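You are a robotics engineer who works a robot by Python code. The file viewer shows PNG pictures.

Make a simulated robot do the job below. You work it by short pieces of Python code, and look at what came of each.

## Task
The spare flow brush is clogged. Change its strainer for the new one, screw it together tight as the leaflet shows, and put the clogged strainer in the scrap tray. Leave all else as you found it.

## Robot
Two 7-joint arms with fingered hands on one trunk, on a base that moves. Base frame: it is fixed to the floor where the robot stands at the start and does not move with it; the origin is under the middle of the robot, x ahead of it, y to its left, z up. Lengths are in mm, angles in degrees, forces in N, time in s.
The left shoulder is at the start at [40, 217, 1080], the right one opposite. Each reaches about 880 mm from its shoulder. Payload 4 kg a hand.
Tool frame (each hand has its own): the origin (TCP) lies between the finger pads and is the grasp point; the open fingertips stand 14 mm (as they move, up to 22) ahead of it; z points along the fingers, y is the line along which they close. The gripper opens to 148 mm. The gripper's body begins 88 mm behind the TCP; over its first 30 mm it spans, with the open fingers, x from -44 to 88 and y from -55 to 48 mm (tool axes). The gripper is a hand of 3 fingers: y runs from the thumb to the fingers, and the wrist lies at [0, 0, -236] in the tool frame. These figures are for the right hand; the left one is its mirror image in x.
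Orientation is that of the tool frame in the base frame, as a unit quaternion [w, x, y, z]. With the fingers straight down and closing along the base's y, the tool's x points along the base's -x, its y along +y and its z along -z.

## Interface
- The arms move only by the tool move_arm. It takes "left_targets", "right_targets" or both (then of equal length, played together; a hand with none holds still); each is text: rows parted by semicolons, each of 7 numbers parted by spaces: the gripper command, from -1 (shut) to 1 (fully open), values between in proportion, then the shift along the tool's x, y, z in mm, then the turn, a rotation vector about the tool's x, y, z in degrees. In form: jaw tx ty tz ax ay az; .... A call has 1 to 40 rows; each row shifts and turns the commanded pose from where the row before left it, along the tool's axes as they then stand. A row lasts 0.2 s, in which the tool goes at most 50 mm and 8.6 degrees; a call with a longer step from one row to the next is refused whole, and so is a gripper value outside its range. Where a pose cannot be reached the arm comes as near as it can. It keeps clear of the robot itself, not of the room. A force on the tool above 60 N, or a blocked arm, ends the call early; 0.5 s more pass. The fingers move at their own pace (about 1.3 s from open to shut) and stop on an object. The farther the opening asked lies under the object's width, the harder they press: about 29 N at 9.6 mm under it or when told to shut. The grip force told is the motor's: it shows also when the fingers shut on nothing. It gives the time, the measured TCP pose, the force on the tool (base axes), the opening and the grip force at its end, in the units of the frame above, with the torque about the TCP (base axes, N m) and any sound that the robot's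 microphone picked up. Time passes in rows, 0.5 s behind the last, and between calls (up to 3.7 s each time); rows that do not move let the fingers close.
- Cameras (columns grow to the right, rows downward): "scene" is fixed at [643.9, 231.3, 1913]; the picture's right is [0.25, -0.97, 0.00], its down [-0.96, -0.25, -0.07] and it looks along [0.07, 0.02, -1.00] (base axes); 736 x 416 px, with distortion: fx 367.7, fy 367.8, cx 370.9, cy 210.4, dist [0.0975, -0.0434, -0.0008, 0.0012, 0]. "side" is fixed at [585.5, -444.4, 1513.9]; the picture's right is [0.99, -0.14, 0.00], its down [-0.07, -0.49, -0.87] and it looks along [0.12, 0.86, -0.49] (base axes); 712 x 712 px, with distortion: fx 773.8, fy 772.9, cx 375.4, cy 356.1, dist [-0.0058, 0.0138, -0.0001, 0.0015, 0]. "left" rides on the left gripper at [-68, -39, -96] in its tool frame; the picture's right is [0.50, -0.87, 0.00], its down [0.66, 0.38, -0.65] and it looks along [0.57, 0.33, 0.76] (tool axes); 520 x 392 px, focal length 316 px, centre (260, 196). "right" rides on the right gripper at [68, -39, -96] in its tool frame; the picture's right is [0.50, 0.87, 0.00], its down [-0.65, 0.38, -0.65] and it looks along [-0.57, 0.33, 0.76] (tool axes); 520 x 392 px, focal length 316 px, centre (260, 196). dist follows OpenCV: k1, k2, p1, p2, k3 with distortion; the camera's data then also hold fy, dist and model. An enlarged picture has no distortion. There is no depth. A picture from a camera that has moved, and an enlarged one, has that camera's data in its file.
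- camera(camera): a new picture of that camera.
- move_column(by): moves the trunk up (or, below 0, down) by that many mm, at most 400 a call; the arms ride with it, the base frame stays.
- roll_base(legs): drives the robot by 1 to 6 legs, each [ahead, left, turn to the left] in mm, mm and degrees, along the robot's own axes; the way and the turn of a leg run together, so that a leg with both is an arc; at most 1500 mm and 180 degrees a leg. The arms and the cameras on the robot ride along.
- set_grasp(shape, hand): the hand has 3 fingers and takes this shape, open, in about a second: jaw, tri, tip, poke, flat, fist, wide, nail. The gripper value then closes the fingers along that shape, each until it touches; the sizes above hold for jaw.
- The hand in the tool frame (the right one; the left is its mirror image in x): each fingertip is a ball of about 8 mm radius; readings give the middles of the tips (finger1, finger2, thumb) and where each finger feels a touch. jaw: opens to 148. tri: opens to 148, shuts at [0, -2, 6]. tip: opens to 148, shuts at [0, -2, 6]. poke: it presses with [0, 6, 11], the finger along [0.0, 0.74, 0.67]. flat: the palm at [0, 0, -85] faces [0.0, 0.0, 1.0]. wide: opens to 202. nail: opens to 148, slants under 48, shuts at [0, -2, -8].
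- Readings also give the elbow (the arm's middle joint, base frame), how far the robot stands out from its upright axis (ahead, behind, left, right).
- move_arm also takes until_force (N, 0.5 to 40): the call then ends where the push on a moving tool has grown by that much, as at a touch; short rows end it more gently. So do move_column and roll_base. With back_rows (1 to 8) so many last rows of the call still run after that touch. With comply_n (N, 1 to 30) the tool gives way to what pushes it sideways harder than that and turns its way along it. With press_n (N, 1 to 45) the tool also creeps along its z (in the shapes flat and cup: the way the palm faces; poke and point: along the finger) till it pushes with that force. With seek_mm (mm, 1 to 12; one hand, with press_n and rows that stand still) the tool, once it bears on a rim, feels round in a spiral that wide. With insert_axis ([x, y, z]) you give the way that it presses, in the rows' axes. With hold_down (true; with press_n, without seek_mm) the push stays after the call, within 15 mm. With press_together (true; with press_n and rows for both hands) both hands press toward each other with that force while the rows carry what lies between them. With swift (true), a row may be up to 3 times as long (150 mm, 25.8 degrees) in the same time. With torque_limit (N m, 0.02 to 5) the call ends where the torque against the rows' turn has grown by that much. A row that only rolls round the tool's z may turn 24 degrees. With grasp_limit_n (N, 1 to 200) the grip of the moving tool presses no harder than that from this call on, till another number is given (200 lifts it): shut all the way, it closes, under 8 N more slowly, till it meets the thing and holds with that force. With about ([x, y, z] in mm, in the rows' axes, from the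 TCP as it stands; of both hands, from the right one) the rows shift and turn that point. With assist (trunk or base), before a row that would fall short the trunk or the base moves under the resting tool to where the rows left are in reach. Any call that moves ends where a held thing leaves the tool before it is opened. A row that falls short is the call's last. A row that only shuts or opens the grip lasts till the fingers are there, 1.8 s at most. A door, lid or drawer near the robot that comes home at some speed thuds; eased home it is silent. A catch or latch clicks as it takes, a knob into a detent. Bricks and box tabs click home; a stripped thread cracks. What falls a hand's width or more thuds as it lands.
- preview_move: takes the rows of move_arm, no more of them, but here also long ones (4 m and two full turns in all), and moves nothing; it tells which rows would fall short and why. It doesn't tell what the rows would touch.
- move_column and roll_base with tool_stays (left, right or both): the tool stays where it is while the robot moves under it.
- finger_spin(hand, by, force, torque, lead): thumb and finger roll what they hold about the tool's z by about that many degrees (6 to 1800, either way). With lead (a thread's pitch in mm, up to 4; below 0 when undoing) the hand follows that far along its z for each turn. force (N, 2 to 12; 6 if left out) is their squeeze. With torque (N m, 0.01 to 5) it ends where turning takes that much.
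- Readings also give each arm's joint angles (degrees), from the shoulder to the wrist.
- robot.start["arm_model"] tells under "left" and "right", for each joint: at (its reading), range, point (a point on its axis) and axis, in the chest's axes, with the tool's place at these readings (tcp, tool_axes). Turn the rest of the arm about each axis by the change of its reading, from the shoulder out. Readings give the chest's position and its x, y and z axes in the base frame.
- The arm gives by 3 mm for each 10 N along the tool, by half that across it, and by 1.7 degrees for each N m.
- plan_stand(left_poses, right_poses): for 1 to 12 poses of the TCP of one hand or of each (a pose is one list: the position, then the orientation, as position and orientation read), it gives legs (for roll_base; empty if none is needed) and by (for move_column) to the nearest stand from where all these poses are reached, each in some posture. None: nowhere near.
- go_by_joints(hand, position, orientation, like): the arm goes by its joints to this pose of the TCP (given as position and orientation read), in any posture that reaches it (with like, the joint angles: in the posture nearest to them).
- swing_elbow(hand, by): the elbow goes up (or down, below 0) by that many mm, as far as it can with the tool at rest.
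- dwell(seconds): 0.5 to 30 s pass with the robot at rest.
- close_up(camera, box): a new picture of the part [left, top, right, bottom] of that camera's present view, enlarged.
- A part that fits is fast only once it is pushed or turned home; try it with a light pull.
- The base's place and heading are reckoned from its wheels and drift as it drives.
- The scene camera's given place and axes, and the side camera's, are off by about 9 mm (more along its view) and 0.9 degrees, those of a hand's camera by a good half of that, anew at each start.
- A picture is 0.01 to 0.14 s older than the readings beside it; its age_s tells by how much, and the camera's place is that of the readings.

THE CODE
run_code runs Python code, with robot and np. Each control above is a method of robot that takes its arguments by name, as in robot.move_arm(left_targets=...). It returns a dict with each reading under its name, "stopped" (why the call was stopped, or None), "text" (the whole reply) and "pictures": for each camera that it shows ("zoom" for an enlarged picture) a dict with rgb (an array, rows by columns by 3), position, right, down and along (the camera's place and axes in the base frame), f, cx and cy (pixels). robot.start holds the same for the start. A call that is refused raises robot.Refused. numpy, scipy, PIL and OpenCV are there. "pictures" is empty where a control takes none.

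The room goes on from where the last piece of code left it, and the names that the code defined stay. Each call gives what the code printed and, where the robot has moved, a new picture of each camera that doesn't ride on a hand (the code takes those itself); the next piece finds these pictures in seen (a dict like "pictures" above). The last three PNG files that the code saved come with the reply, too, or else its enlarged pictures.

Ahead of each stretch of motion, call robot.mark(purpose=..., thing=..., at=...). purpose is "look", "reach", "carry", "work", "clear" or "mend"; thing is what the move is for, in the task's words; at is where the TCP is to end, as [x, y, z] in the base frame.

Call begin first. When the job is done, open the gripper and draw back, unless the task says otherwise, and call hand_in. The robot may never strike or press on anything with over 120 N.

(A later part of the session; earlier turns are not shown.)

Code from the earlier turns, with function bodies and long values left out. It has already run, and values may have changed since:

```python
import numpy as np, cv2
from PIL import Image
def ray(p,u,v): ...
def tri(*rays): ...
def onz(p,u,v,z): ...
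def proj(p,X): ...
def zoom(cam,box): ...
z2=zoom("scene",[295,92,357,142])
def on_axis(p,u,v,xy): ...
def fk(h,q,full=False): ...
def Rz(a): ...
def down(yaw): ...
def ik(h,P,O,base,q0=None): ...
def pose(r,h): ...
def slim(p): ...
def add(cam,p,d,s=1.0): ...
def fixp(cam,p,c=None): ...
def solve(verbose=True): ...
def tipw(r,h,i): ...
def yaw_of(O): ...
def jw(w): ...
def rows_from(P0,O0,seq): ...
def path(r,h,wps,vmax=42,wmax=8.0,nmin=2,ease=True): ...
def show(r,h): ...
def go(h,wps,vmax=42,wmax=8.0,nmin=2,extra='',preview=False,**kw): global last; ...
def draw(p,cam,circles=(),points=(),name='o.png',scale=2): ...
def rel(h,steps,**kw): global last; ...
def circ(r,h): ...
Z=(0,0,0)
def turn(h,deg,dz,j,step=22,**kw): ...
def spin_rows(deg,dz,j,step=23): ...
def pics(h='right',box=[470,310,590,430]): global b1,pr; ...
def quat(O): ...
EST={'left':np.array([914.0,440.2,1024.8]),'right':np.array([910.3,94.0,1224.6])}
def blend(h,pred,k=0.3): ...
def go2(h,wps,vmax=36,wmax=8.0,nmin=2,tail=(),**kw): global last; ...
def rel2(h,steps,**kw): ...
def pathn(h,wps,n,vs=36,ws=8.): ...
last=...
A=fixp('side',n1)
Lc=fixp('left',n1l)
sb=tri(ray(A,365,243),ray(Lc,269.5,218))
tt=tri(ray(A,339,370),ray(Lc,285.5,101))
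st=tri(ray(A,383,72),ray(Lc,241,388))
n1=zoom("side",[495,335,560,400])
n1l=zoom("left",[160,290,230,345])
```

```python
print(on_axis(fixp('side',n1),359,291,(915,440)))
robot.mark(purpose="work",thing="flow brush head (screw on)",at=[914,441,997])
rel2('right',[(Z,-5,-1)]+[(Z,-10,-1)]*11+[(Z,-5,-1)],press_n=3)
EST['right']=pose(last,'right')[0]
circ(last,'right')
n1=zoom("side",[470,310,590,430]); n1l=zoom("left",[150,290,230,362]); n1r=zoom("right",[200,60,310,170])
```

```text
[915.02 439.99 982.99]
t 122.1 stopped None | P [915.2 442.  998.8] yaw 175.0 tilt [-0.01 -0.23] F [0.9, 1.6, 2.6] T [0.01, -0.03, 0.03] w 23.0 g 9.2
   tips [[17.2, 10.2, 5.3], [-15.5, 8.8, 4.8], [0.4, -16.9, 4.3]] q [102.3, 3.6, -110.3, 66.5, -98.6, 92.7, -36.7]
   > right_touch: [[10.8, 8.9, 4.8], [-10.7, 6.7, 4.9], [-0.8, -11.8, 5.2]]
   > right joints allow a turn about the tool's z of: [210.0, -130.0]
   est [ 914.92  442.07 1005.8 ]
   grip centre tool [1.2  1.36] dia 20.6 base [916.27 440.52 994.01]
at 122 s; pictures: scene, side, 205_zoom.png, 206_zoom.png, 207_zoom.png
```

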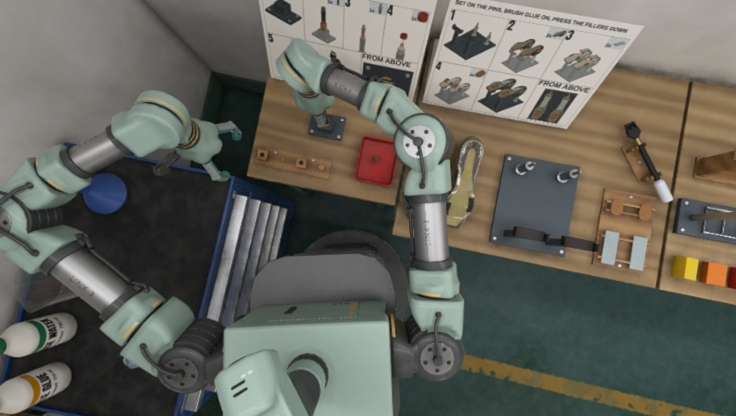

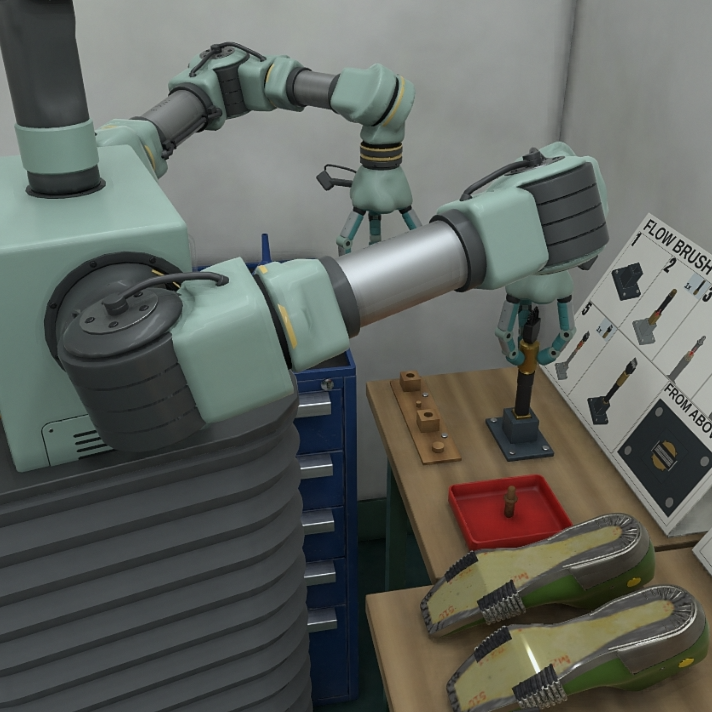

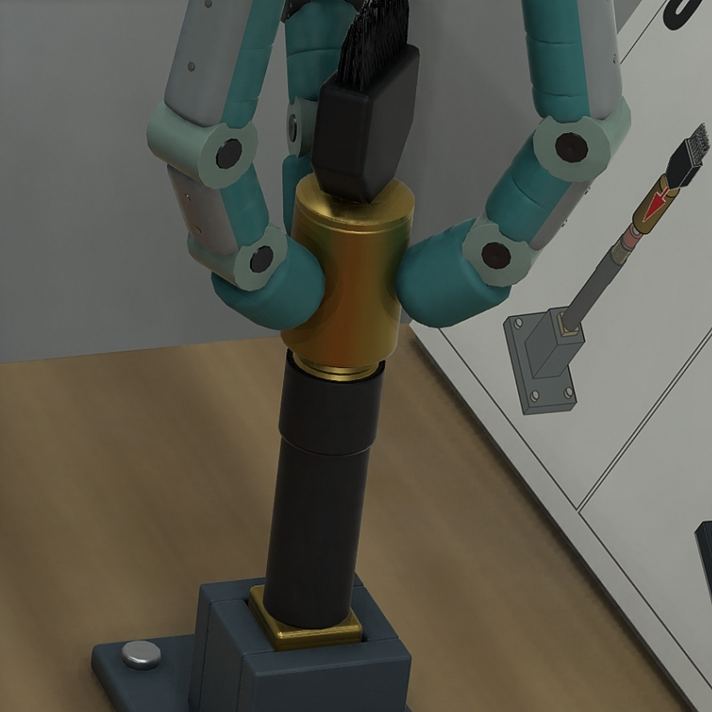

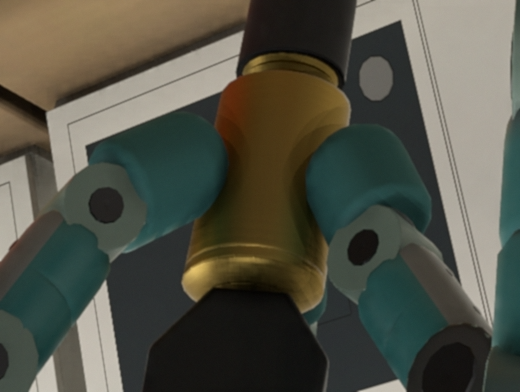

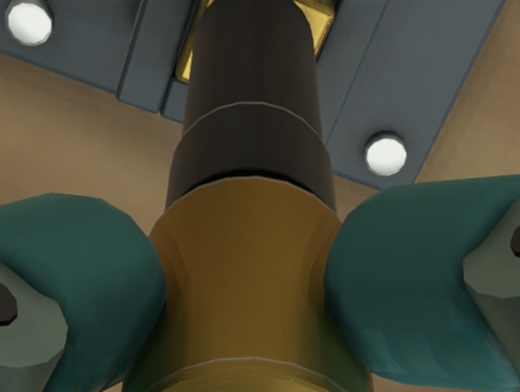

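```python
rel2('right',spin_rows(-200,0,-1,step=20),press_n=3,torque_limit=0.2)
EST['right']=pose(last,'right')[0]
circ(last,'right')
n1=zoom("side",[470,310,590,430]); n1l=zoom("left",[150,290,230,362]); n1r=zoom("right",[130,0,390,350])
```

```text
t 125.2 stopped None | P [914.7 441.5 998.1] yaw -24.8 tilt [ 0.2  -0.16] F [-0.2, 0.1, 0.7] T [-0.04, 0.0, 0.03] w 23.0 g 8.4
   tips [[16.0, 9.5, 4.9], [-16.0, 9.6, 5.6], [0.4, -16.9, 4.3]] q [97.6, 5.1, -101.1, 66.9, -110.3, 100.2, 161.6]
   > right_touch: [[10.0, 8.2, 4.8], [-11.4, 7.0, 5.6], [-1.0, -12.1, 5.0]]
   > right joints allow a turn about the tool's z of: [10.0, -330.0]
   est [915.05 441.85 998.59]
   grip centre tool [-0.03  1.16] dia 20.1 base [915.23 442.53 993.17]
at 125 s; pictures: scene, side, 210_zoom.png, 211_zoom.png, 212_zoom.png
```

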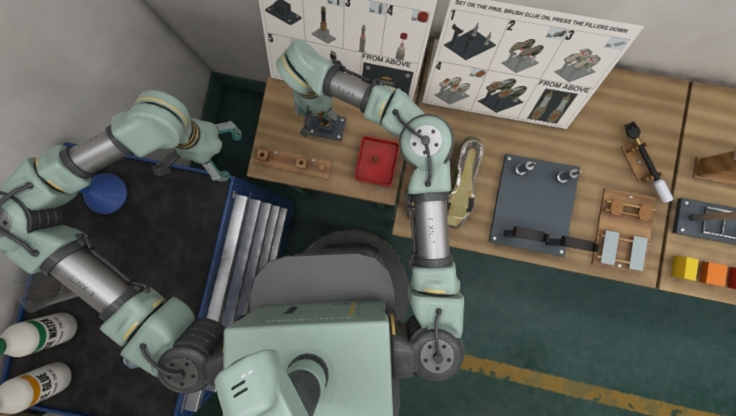

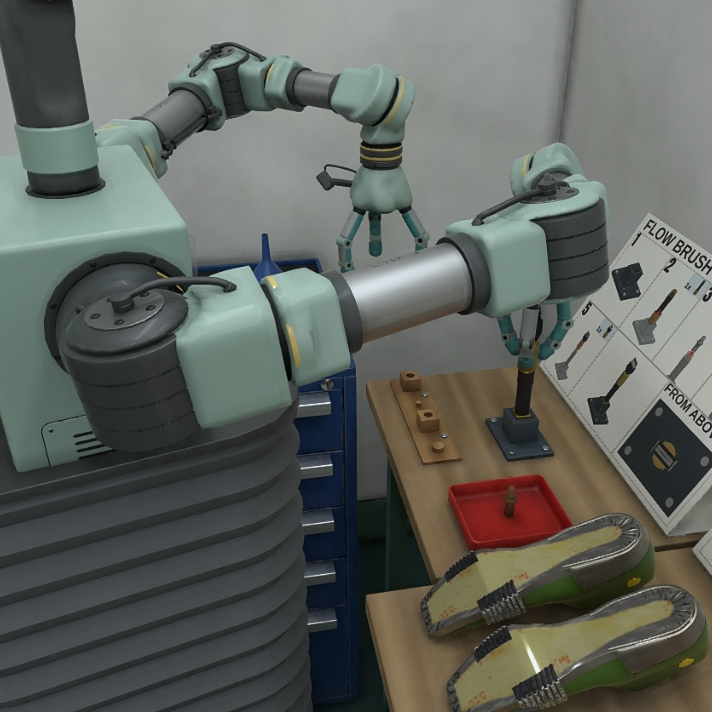

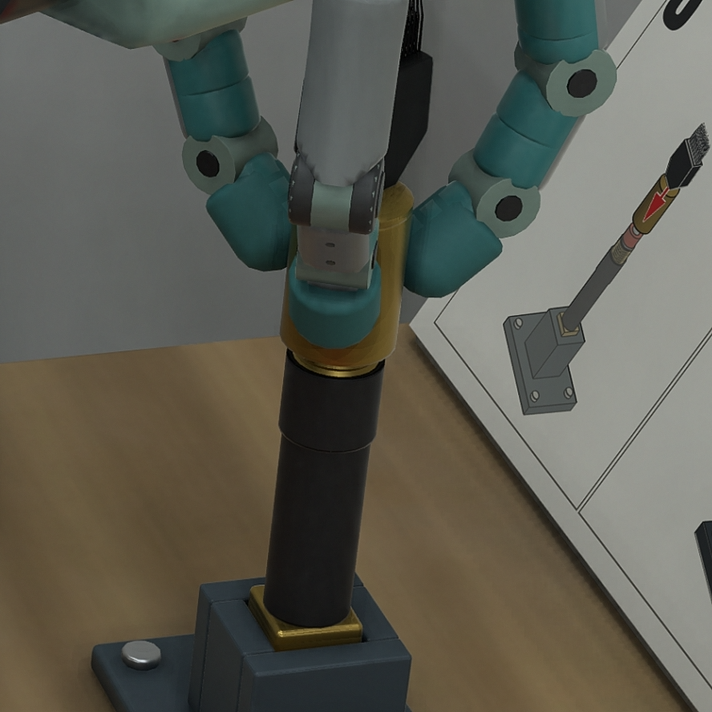

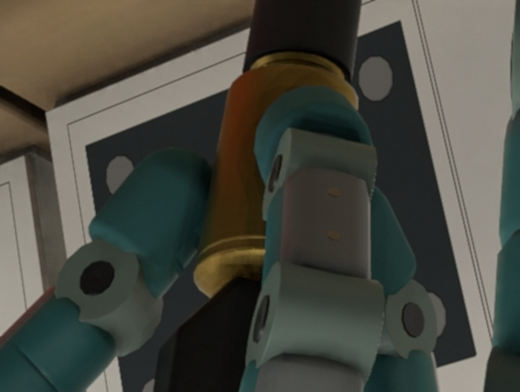

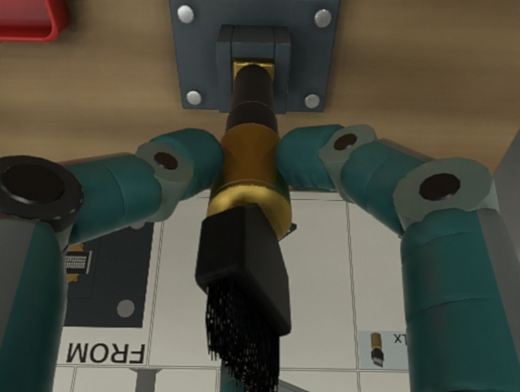

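```python
def stroke(deg=320,dz=-1.5,tl=0.15):
    rel2('right',[(Z,0,jw(37))]+spin_rows(deg,0,jw(37))+[(Z,0,-1),(Z,0,-1)]+spin_rows(-deg,dz,-1),torque_limit=tl)
    circ(last,'right')
stroke(); n1=zoom("side",[470,310,590,430])
if not last['stopped']:
    stroke(); n2=zoom("side",[470,310,590,430]); n1r=zoom("right",[130,0,390,350])
```

```text
t 134.4 stopped None | P [912.5 442.1 997.8] yaw -25.0 tilt [ 0.26 -0.41] F [0.2, -0.3, 1.2] T [-0.01, -0.07, 0.05] w 22.9 g 6.2
   tips [[16.2, 8.8, 5.3], [-17.9, 9.9, 5.6], [-0.2, -18.9, 5.7]] q [96.6, 5.0, -100.6, 66.9, -111.6, 100.6, 161.8]
   > right_touch: [[9.0, 7.4, 4.7], [-12.1, 5.9, 6.3], [-1.9, -12.2, 4.8]]
   > right joints allow a turn about the tool's z of: [10.0, -330.0]
   est [914.04 441.68 996.96]
   grip centre tool [-1.14  0.36] dia 22.6 base [913.71 441.91 992.27]
t 144.3 stopped None | P [912.5 442.  995.6] yaw -24.7 tilt [ 0.42 -0.21] F [-1.2, -0.5, 0.0] T [-0.01, 0.0, 0.02] w 22.1 g 9.2
   tips [[15.1, 8.7, 5.1], [-17.3, 9.8, 5.2], [0.1, -18.7, 5.5]] q [96.7, 4.9, -101.3, 67.0, -110.8, 99.6, 162.2]
   > right_touch: [[9.7, 7.2, 5.1], [-12.0, 7.0, 5.0], [-2.2, -11.9, 6.6]]
   > right joints allow a turn about the tool's z of: [10.0, -330.0]
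   est [913.58 441.78 995.5 ]
   grip centre tool [-1.42 -0.06] dia 21.4 base [913.8  441.33 990.35]
at 144 s; pictures: scene, side, 215_zoom.png, 217_zoom.png, 218_zoom.png
```

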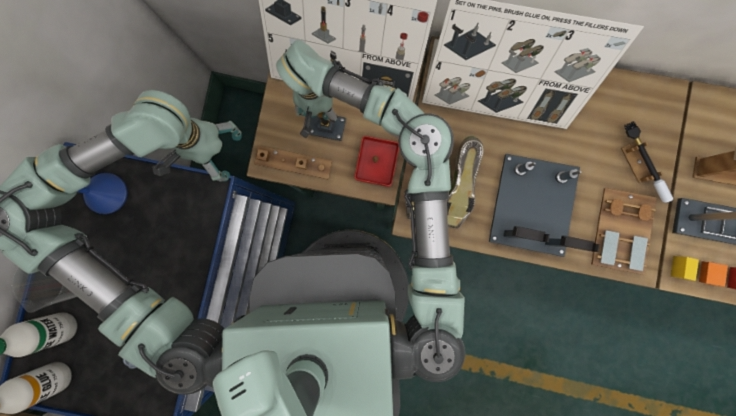

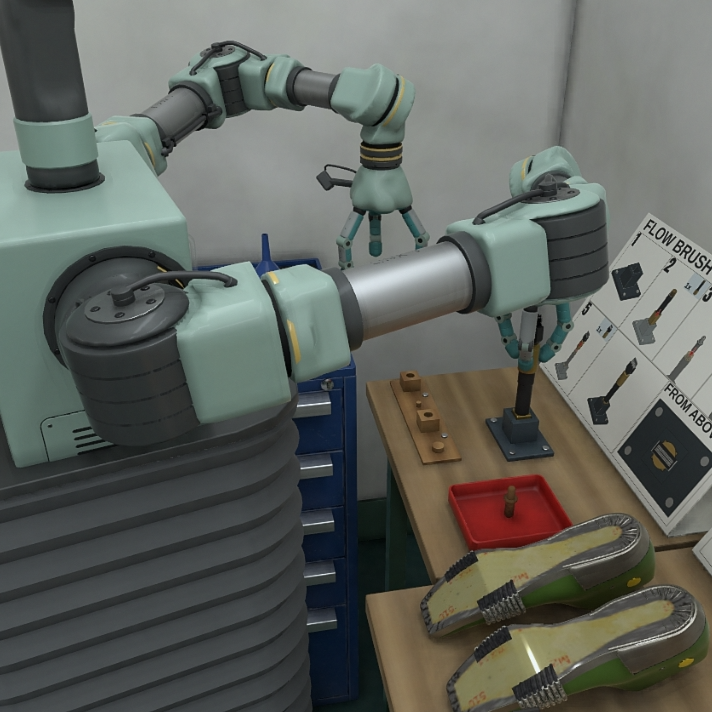

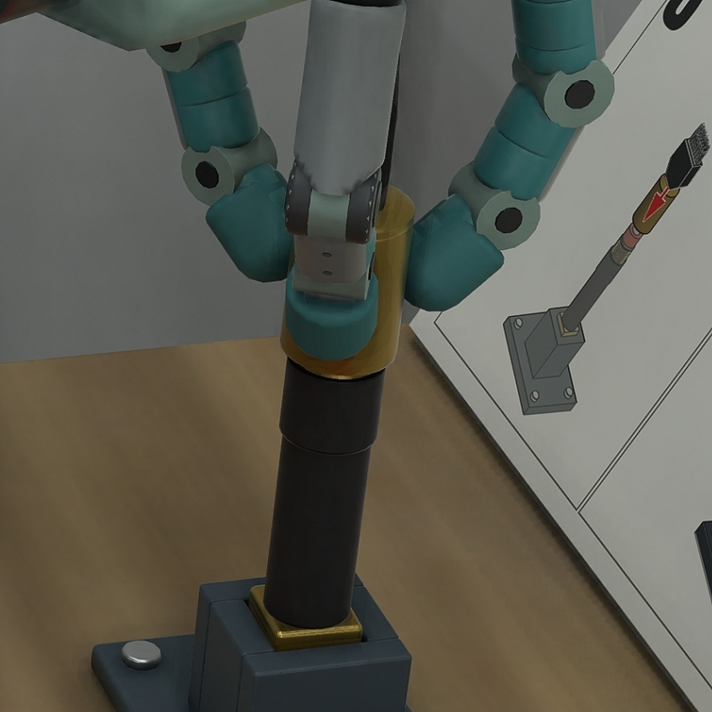

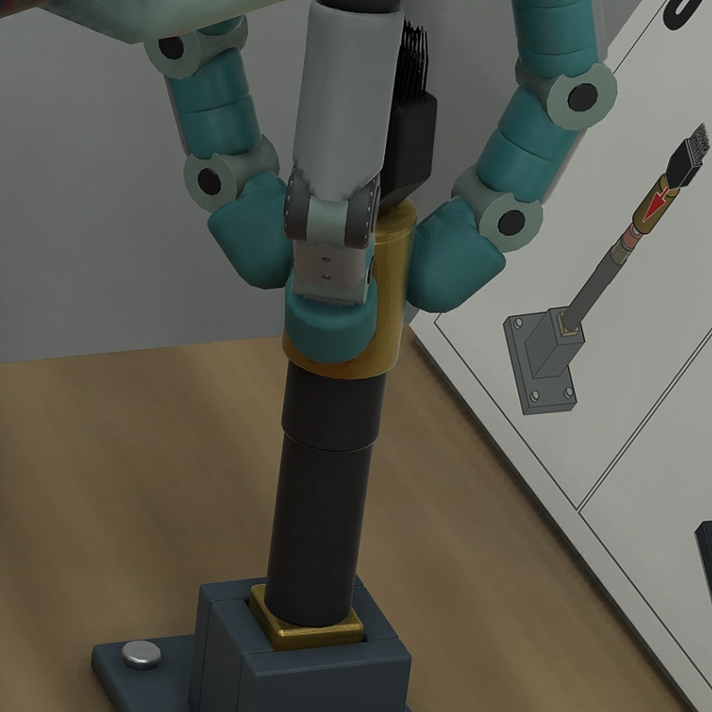

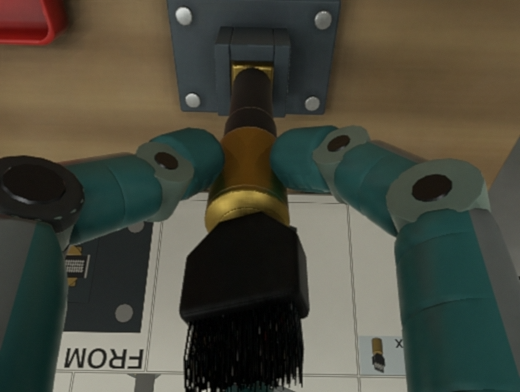

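```python
p0=zoom("side",[500,350,555,405])
rel2('right',[(Z,0,jw(37))]+spin_rows(320,0,jw(37))+[((0.4,-0.3,0),0,-1),(Z,0,-1)])
rel2('right',[((0,0,-0.05),-10,-1)]+[((0,0,-0.09),-20,-1)]*7+[((0,0,-0.045),-10,-1)]*17,torque_limit=0.12)
circ(last,'right')
n2=zoom("side",[470,310,590,430]); n1r=zoom("right",[130,0,390,350])
```

```text
t 149.9 stopped None | P [916.3 441.2 996.4] yaw -64.7 tilt [ 0.1  -0.06] F [-0.4, 0.0, 1.5] T [0.01, 0.02, -0.02] w 21.6 g 6.2
   tips [[15.4, 9.2, 4.8], [-16.5, 10.0, 5.8], [0.1, -18.7, 5.5]] q [103.3, 3.0, -114.3, 66.8, -94.2, 88.5, -156.0]
   > right_touch: [[10.6, 7.0, 5.7], [-11.2, 7.9, 6.1], [-0.5, -11.7, 6.2]]
   > right joints allow a turn about the tool's z of: [330.0, -10.0]
   est [914.67 441.39 995.77]
t 153.0 stopped stopped in row 13 (right hand): the torque grew by the amount asked; the commanded pose is now the measured one | P [915.2 442.6 993.5] yaw 109.5 tilt [ 0.03 -0.16] F [1.7, -0.7, 1.0] T [0.01, 0.03, 0.1] w 22.0 g 9.3
   tips [[15.7, 6.9, 4.5], [-16.7, 9.8, 6.3], [0.1, -18.5, 4.6]] q [100.3, 4.1, -108.6, 66.7, -101.6, 93.3, 29.1]
   > right_touch: [[11.0, 5.6, 5.0], [-10.7, 6.4, 5.5], [-0.8, -12.0, 4.8]]
   > right joints allow a turn about the tool's z of: [150.0, -200.0]
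   > stopped in row 13 (right hand): the torque grew by the amount asked; the commanded pose is now the measured one
   est [915.2 442.6 993.5]
   grip centre tool [-1.26 -0.17] dia 20.8 base [914.94 443.83 988.36]
at 153 s; pictures: scene, side, 220_zoom.png, 223_zoom.png, 224_zoom.png
```

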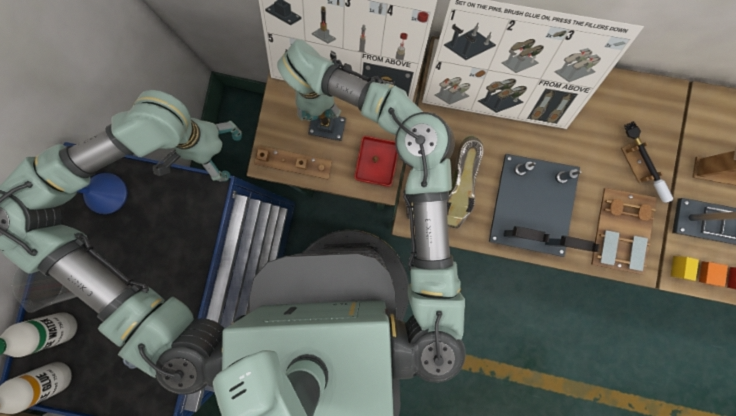

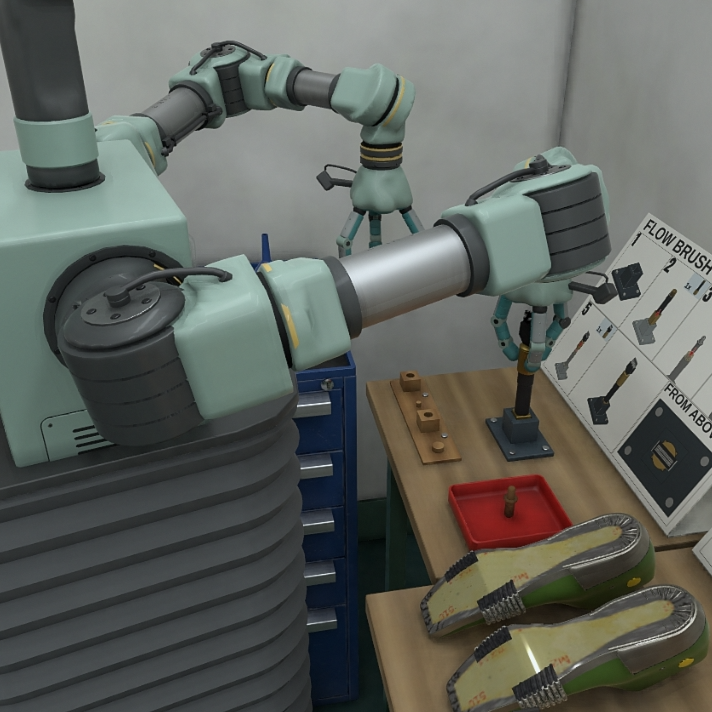

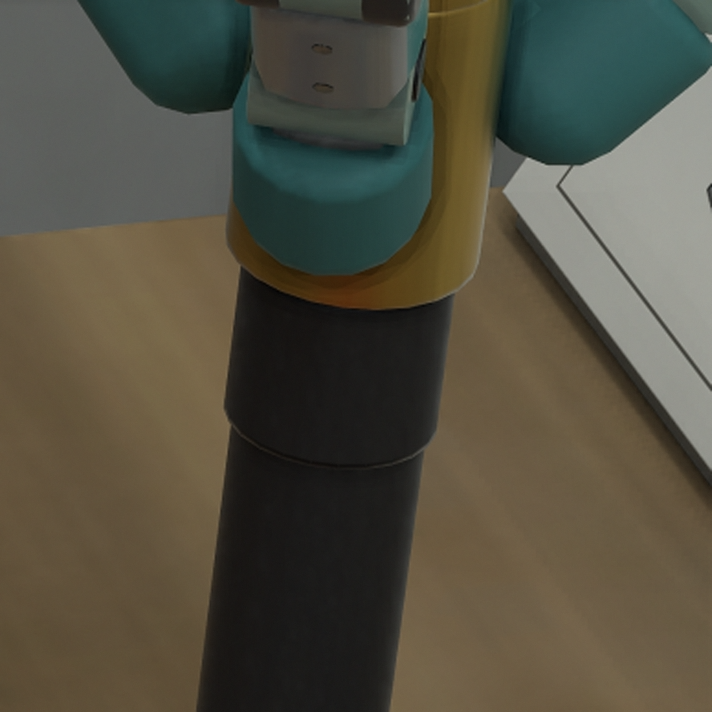

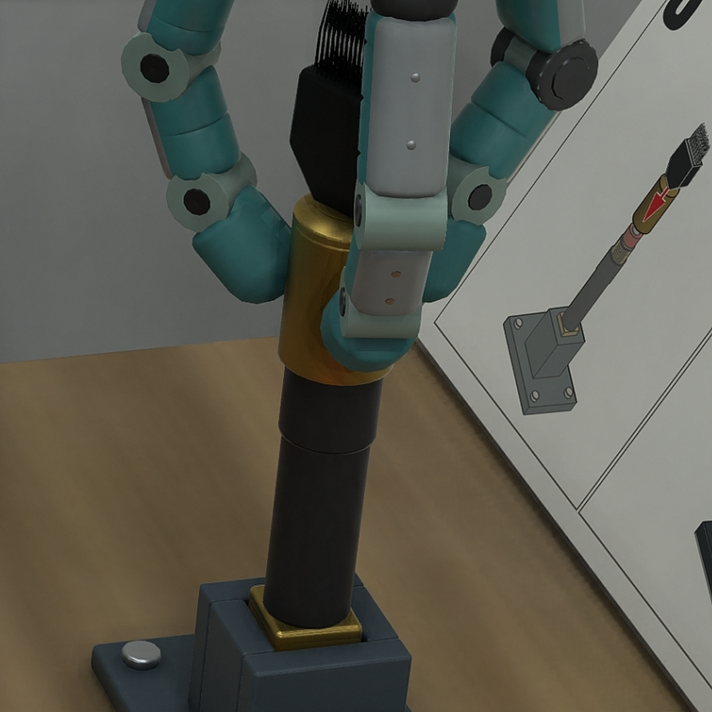

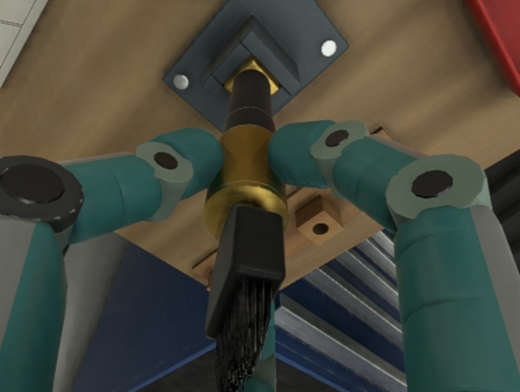

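```python
def ang(p,cam,a,b,z):
    q=fixp(cam,p); d=onz(q,*b,z)-onz(q,*a,z); return round(np.degrees(np.arctan2(d[1],d[0]))%180,1), round(float(np.linalg.norm(d)),1)
print('first',ang(z2,'scene',(250,99),(346,118),1040), 'base',ang(z2,'scene',(220,350),(497,402),858))
print('now',ang(n1r,'right',(229,270),(208,335),1040))
f1=zoom("right",[200,160,310,310]); f2=zoom("left",[140,310,230,390])
```

```text
first (np.float64(93.6), 28.5) base (np.float64(94.2), 98.2)
now (np.float64(124.3), 26.1)
at 153 s; pictures: 226_zoom.png, 227_zoom.png
```

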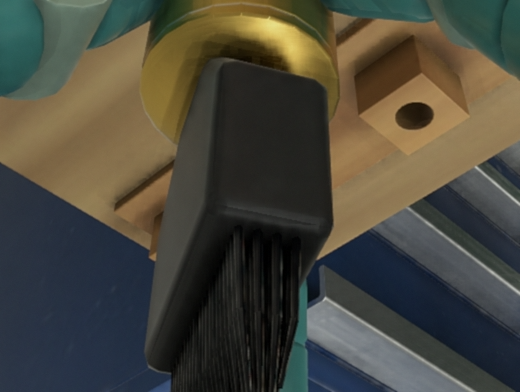

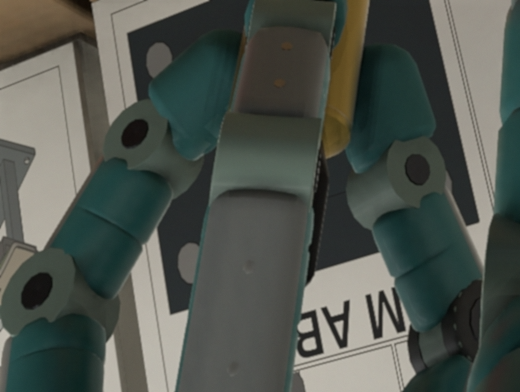

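```python
robot.mark(purpose="work",thing="flow brush head (tighten)",at=[915,442,994])
rel2('right',[(Z,0,-1),(Z,0,-1)]+[(Z,-4,-1)]*6,grasp_limit_n=18,torque_limit=0.3)
circ(last,'right')
n2=zoom("side",[470,310,590,430]); f1=zoom("right",[180,160,330,320]); n1r=zoom("right",[130,0,390,350])
```

```text
t 155.4 stopped stopped in row 8 (right hand): the torque grew by the amount asked; the commanded pose is now the measured one | P [915.2 442.7 993.2] yaw 87.2 tilt [ 0.08 -0.24] F [2.5, -1.1, -0.5] T [0.01, 0.05, 0.46] w 22.3 g 18.3
   tips [[17.1, 5.1, 4.9], [-14.6, 12.2, 5.3], [0.6, -17.2, 5.0]] q [99.8, 4.1, -107.7, 66.7, -102.7, 94.2, 51.1]
   > right_touch: [[11.8, 3.9, 5.0], [-10.0, 8.0, 5.5], [0.8, -11.7, 3.8]]
   > right joints allow a turn about the tool's z of: [120.0, -220.0]
   > stopped in row 8 (right hand): the torque grew by the amount asked; the commanded pose is now the measured one
   est [915.2 442.7 993.2]
   grip centre tool [-0.49  0.86] dia 20.2 base [914.37 443.21 988.13]
at 155 s; pictures: scene, side, 229_zoom.png, 230_zoom.png, 231_zoom.png
```

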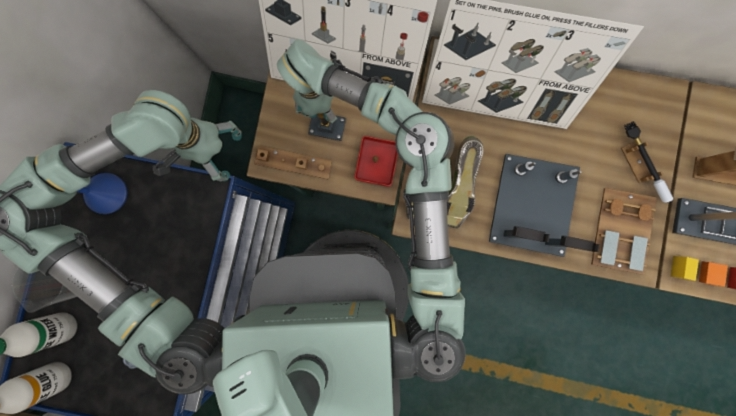

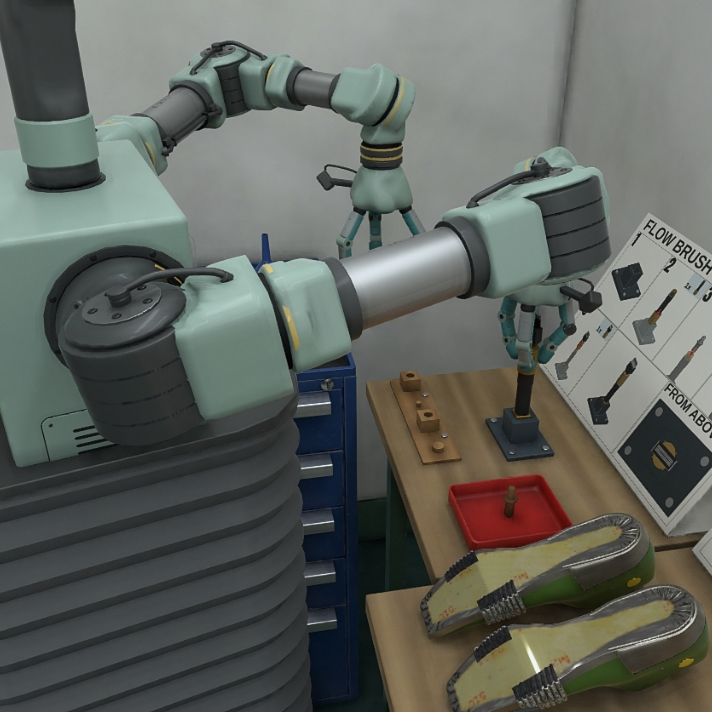

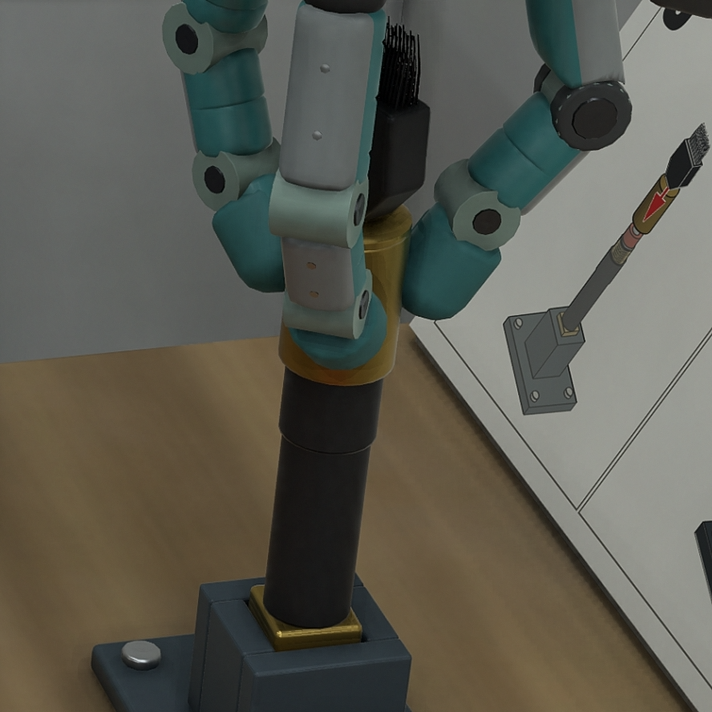

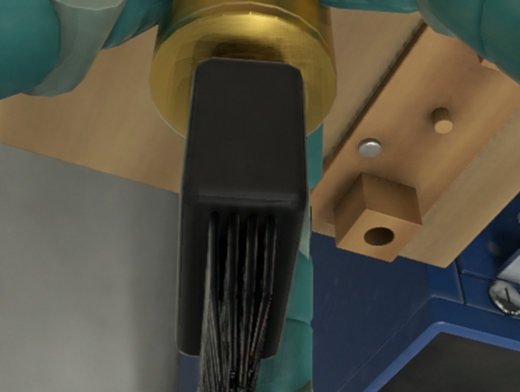

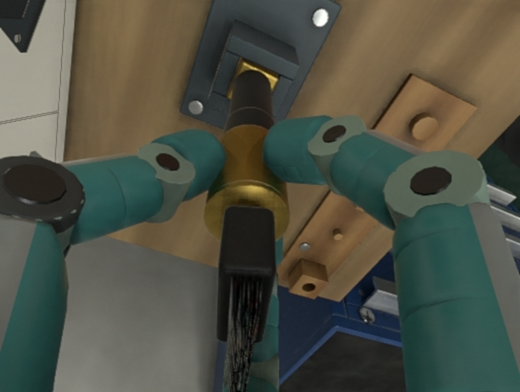

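```python
import os,glob
print('now',ang(f1,'right',(182,205),(178,350),1040),ang(f1,'right',(305,208),(278,352),1040),ang(f1,'right',(186,198),(304,200),1040))
fs=sorted(glob.glob('/workdir/runs/start0/*')); print([os.path.basename(f) for f in fs if 38<=int(''.join(c for c in os.path.basename(f)[:3] if c.isdigit()) or 0)<=60])
ft=zoom("right",[215,15,305,105])
```

```text
now (np.float64(111.8), 26.5) (np.float64(111.8), 26.4) (np.float64(26.1), 11.3)
[]
at 155 s; pictures: 233_zoom.png
```

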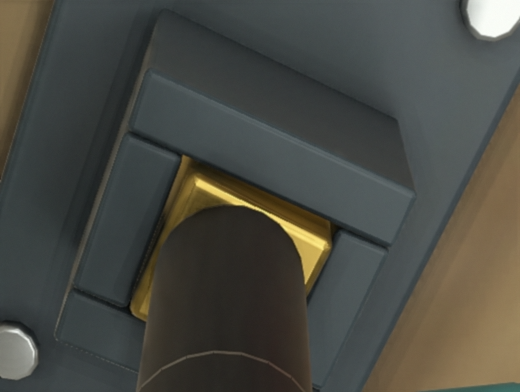

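```python
def fakecam(P,yaw):
    O=down(yaw); r_=np.array([0.5,0.866,0]); al=np.array([-0.57,0.33,0.76]); al/=np.linalg.norm(al); dn=np.cross(al,r_)
    return dict(position=np.array(P)+O@np.array([68,-39,-96]),right=O@r_,down=O@dn,along=O@al,f=315.9,cx=260,cy=196)
print('before grip',ang(fakecam((912,441.3,995.4),-24.1),'right',(192,268),(303,276),1040))
print('at 0.2 Nm  ',ang(fakecam((915.5,439.8,997.5),-16.3),'right',(197,258),(309,266),1040))
print('foot now',ang(ft,'right',(197,180),(328,245),898),'socket',ang(ft,'right',(135,135),(388,245),894))
print(sorted(os.listdir('.'))[:80])
```

```text
before grip (np.float64(89.4), 30.1)
at 0.2 Nm   (np.float64(97.5), 30.5)
foot now (np.float64(1.6), 19.6) socket (np.float64(4.6), 37.3)
['.link', '.mark', '.new', '.shown', 'b1.png', 'l1a.png', 'l2.png', 'now.json', 'o.png', 'o1.png', 'o2.png', 'pics', 'printed.txt', 'r.png']
at 155 s; pictures: none, as the robot has not moved
```

```python
robot.mark(purpose="clear",thing="flow brush head",at=[915,442,1090])
rel2('right',[(Z,0,jw(42))])
n2=zoom("side",[470,300,590,420]); f1=zoom("right",[180,160,330,320]); ft=zoom("right",[215,15,305,105])
```

```text
t 156.8 stopped None | P [914.2 441.8 995.3] yaw 86.7 tilt [ 0.15 -0.33] F [-0.6, 0.1, -0.1] T [-0.01, -0.02, 0.01] w 41.9 g 0.1
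   tips [[24.9, 13.5, 6.1], [-24.7, 15.0, 5.9], [0.4, -29.4, 6.2]] q [99.8, 4.1, -107.7, 66.6, -102.7, 94.3, 51.7]
   > left_mean force: [0.05, 0.0, 0.02]
   > right_mean force: [0.51, -0.22, -0.33]
   > right joints allow a turn about the tool's z of: [120.0, -220.0]
   est [914.9  442.43 993.83]
at 157 s; pictures: scene, side, 235_zoom.png, 236_zoom.png, 237_zoom.png
```

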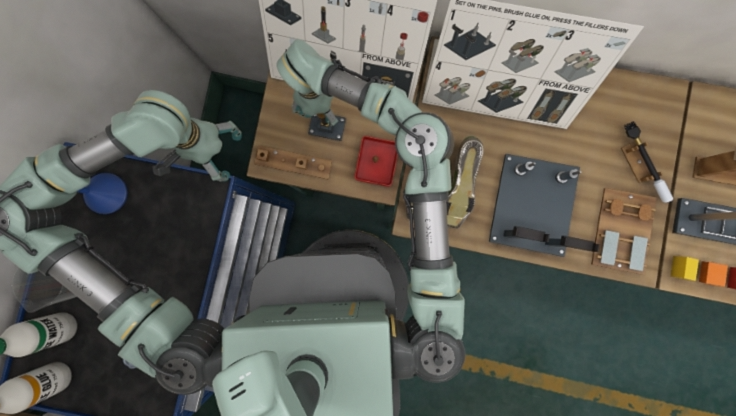

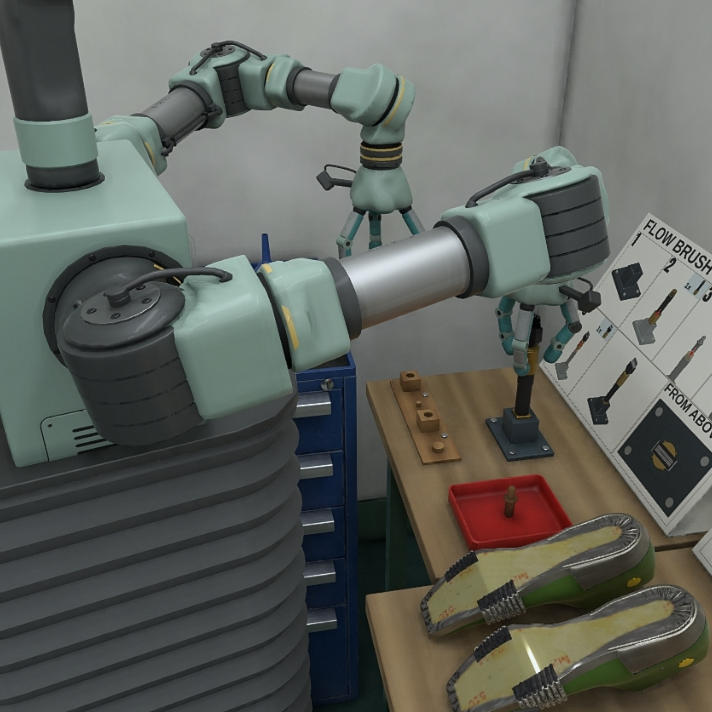

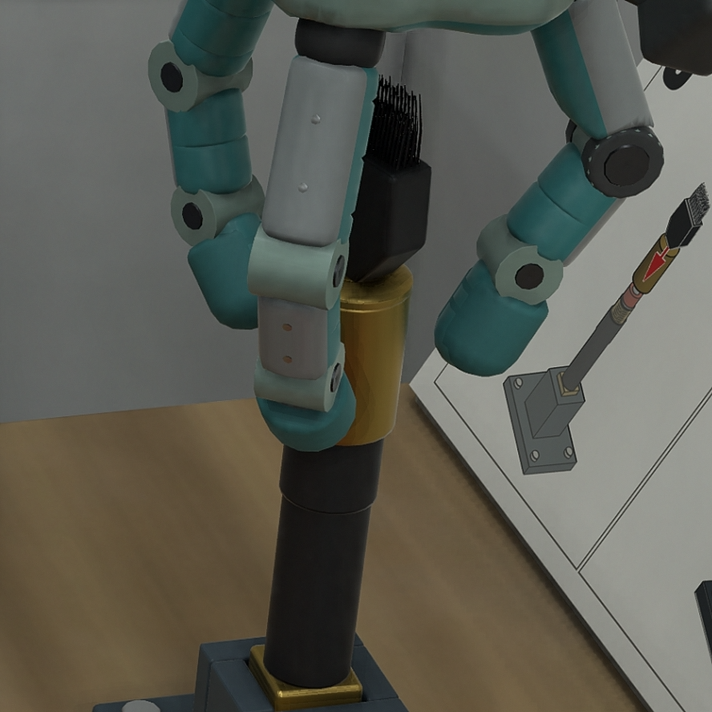

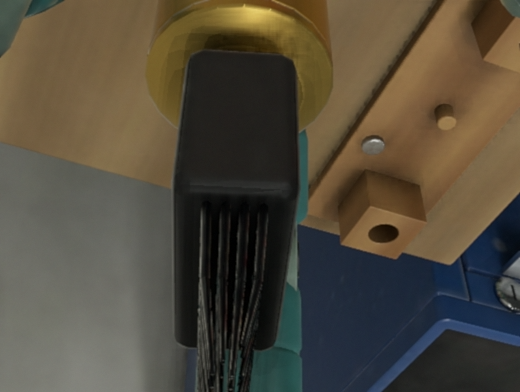

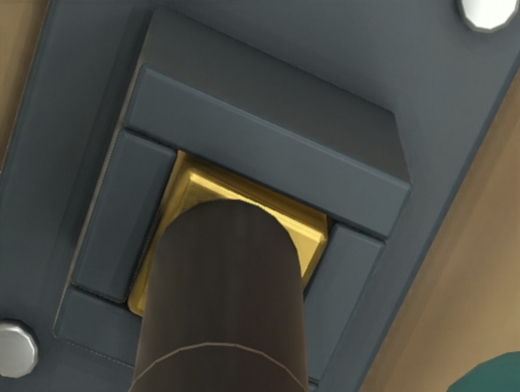

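```python
fl=sorted(os.listdir('pics')); print([f for f in fl if 'right' in f][:14], [f for f in fl if f[:3].isdigit() and 36<=int(f[:3])<=52])
print('now',ang(f1,'right',(174,198),(175,340),1040),ang(f1,'right',(299,200),(276,342),1040))
```

```text
['000_right.json', '000_right.png', '021_right.json', '021_right.png', '032_right.json', '032_right.png', '037_right.json', '037_right.png', '045_right.json', '045_right.png', '049_right.json', '049_right.png', '053_right.json', '053_right.png'] ['037_right.json', '037_right.png', '038_zoom.json', '038_zoom.png', '039_scene.json', '039_scene.png', '039_side.json', '039_side.png', '040_zoom.json', '040_zoom.png', '042_zoom.json', '042_zoom.png', '043_scene.json', '043_scene.png', '043_side.json', '043_side.png', '045_right.json', '045_right.png', '046_zoom.json', '046_zoom.png', '047_scene.json', '047_scene.png', '047_side.json', '047_side.png', '049_right.json', '049_right.png', '050_zoom.json', '050_zoom.png', '051_scene.json', '051_scene.png', '051_side.json', '051_side.png']
now (np.float64(112.1), 26.1) (np.float64(111.8), 26.3)
at 157 s; pictures: none, as the robot has not moved
```

```python
import json
def loadp(n):
    p=json.load(open('pics/'+n+'.json')); p['rgb']=np.array(Image.open('pics/'+n+'.png').convert('RGB')); return p
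def topview(p,cam,z,c=(914.8,440.8),half=26,s=12,gain=1.):
    q=fixp(cam,p); n=2*half*s; g=(np.arange(n)+.5)/s-half
    Y,X=np.meshgrid(c[1]-g,c[0]-g); Pw=np.stack([X,Y,np.full_like(X,z)],-1)-q['position']
    zz=Pw@q['along']; u=q['cx']+q['f']*(Pw@q['right'])/zz-.5; v=q['cy']+q['f']*(Pw@q['down'])/zz-.5
    im=cv2.remap(p['rgb'],u.astype('f4'),v.astype('f4'),cv2.INTER_CUBIC)
    return (255*np.clip(im/255.*gain,0,1)**0.55).astype('u1')
p37=loadp('037_right');p45=loadp('045_right')
top=np.hstack([topview(p37,'right',1040,gain=2),topview(p45,'right',1040,gain=2)]); bot=np.hstack([topview(p37,'right',898),topview(p45,'right',898)])
Image.fromarray(np.vstack([top,bot])).save('cmp.png')
```

```text
at 157 s; pictures: cmp.png
```

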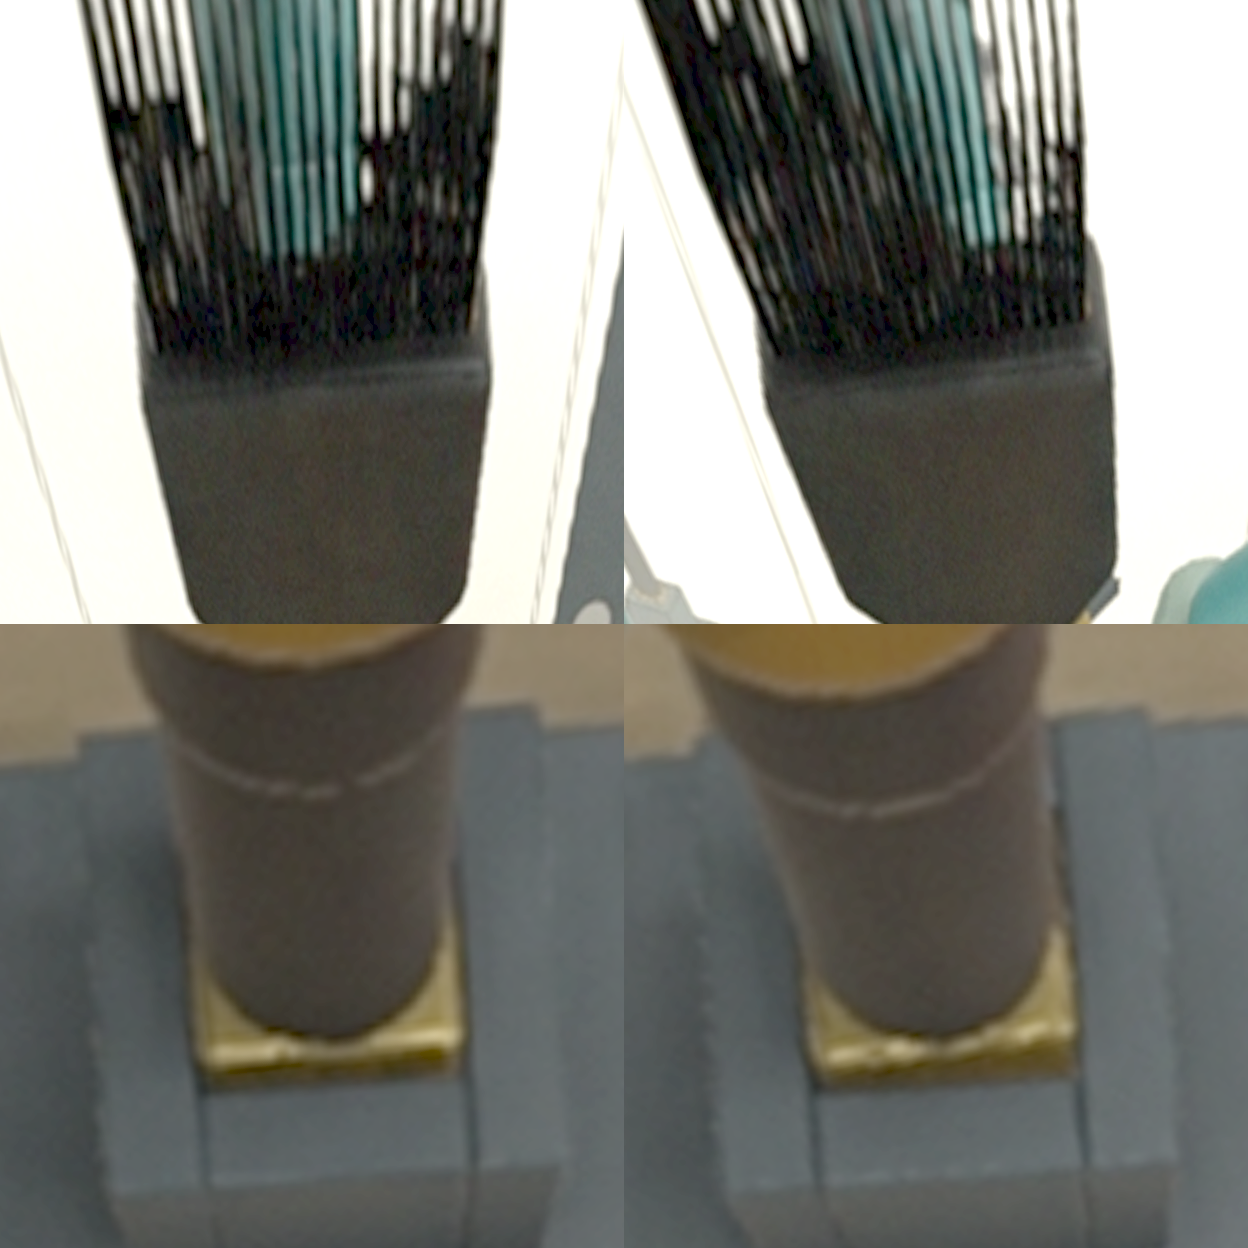

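```python
robot.mark(purpose="work",thing="flow brush head (tighten)",at=[915,442,994])
rel2('right',[((0,-0.5,0),0,jw(32)),(Z,0,-1),(Z,0,-1)],grasp_limit_n=24); circ(last,'right')
rel2('right',[(Z,-4,-1)]*2+[(Z,-2.5,-1)]*10,torque_limit=0.58)
circ(last,'right')
n2=zoom("side",[470,300,590,420]); f1=zoom("right",[180,160,330,320]); ft=zoom("right",[215,15,305,105])
Image.fromarray(np.hstack([topview(f1,'right',1040,gain=2),topview(ft,'right',898)])).save('cmp.png')
```

```text
t 158.5 stopped None | P [914.5 441.7 992.9] yaw 86.7 tilt [ 0.07 -0.41] F [0.4, -0.7, -0.2] T [-0.04, -0.01, -0.06] w 23.7 g 24.2
   tips [[17.0, 8.8, 5.6], [-16.7, 7.6, 4.3], [0.6, -15.0, 3.9]] q [99.7, 4.2, -107.7, 66.6, -102.7, 94.2, 51.7]
   > left_mean force: [-0.18, -0.12, 0.05]
   > right_mean force: [0.26, 0.13, 0.48]
   > right_touch: [[12.8, 6.7, 5.0], [-11.7, 7.8, 4.4], [1.2, -9.4, 3.9]]
   > right joints allow a turn about the tool's z of: [120.0, -220.0]
   est [914.78 441.86 993.55]
   grip centre tool [0.34 2.73] dia 19.5 base [911.76 441.48 988.3 ]
t 162.3 stopped None | P [915.6 440.  994. ] yaw 54.6 tilt [ 0.21 -0.15] F [1.1, -1.9, 0.0] T [0.1, -0.02, 0.41] w 23.4 g 24.3
   tips [[15.0, 3.6, 3.5], [-15.6, 11.2, 4.8], [0.6, -15.0, 3.9]] q [99.1, 4.7, -106.2, 67.3, -104.8, 95.2, 83.9]
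   > right_touch: [[11.1, 2.6, 4.1], [-12.3, 7.9, 4.6], [-1.3, -11.0, 4.8]]
   > right joints allow a turn about the tool's z of: [90.0, -250.0]
   est [915.03 441.3  993.69]
   grip centre tool [-1.72  1.67] dia 17.7 base [915.25 442.36 989.93]
at 162 s; pictures: scene, side, cmp.png
```

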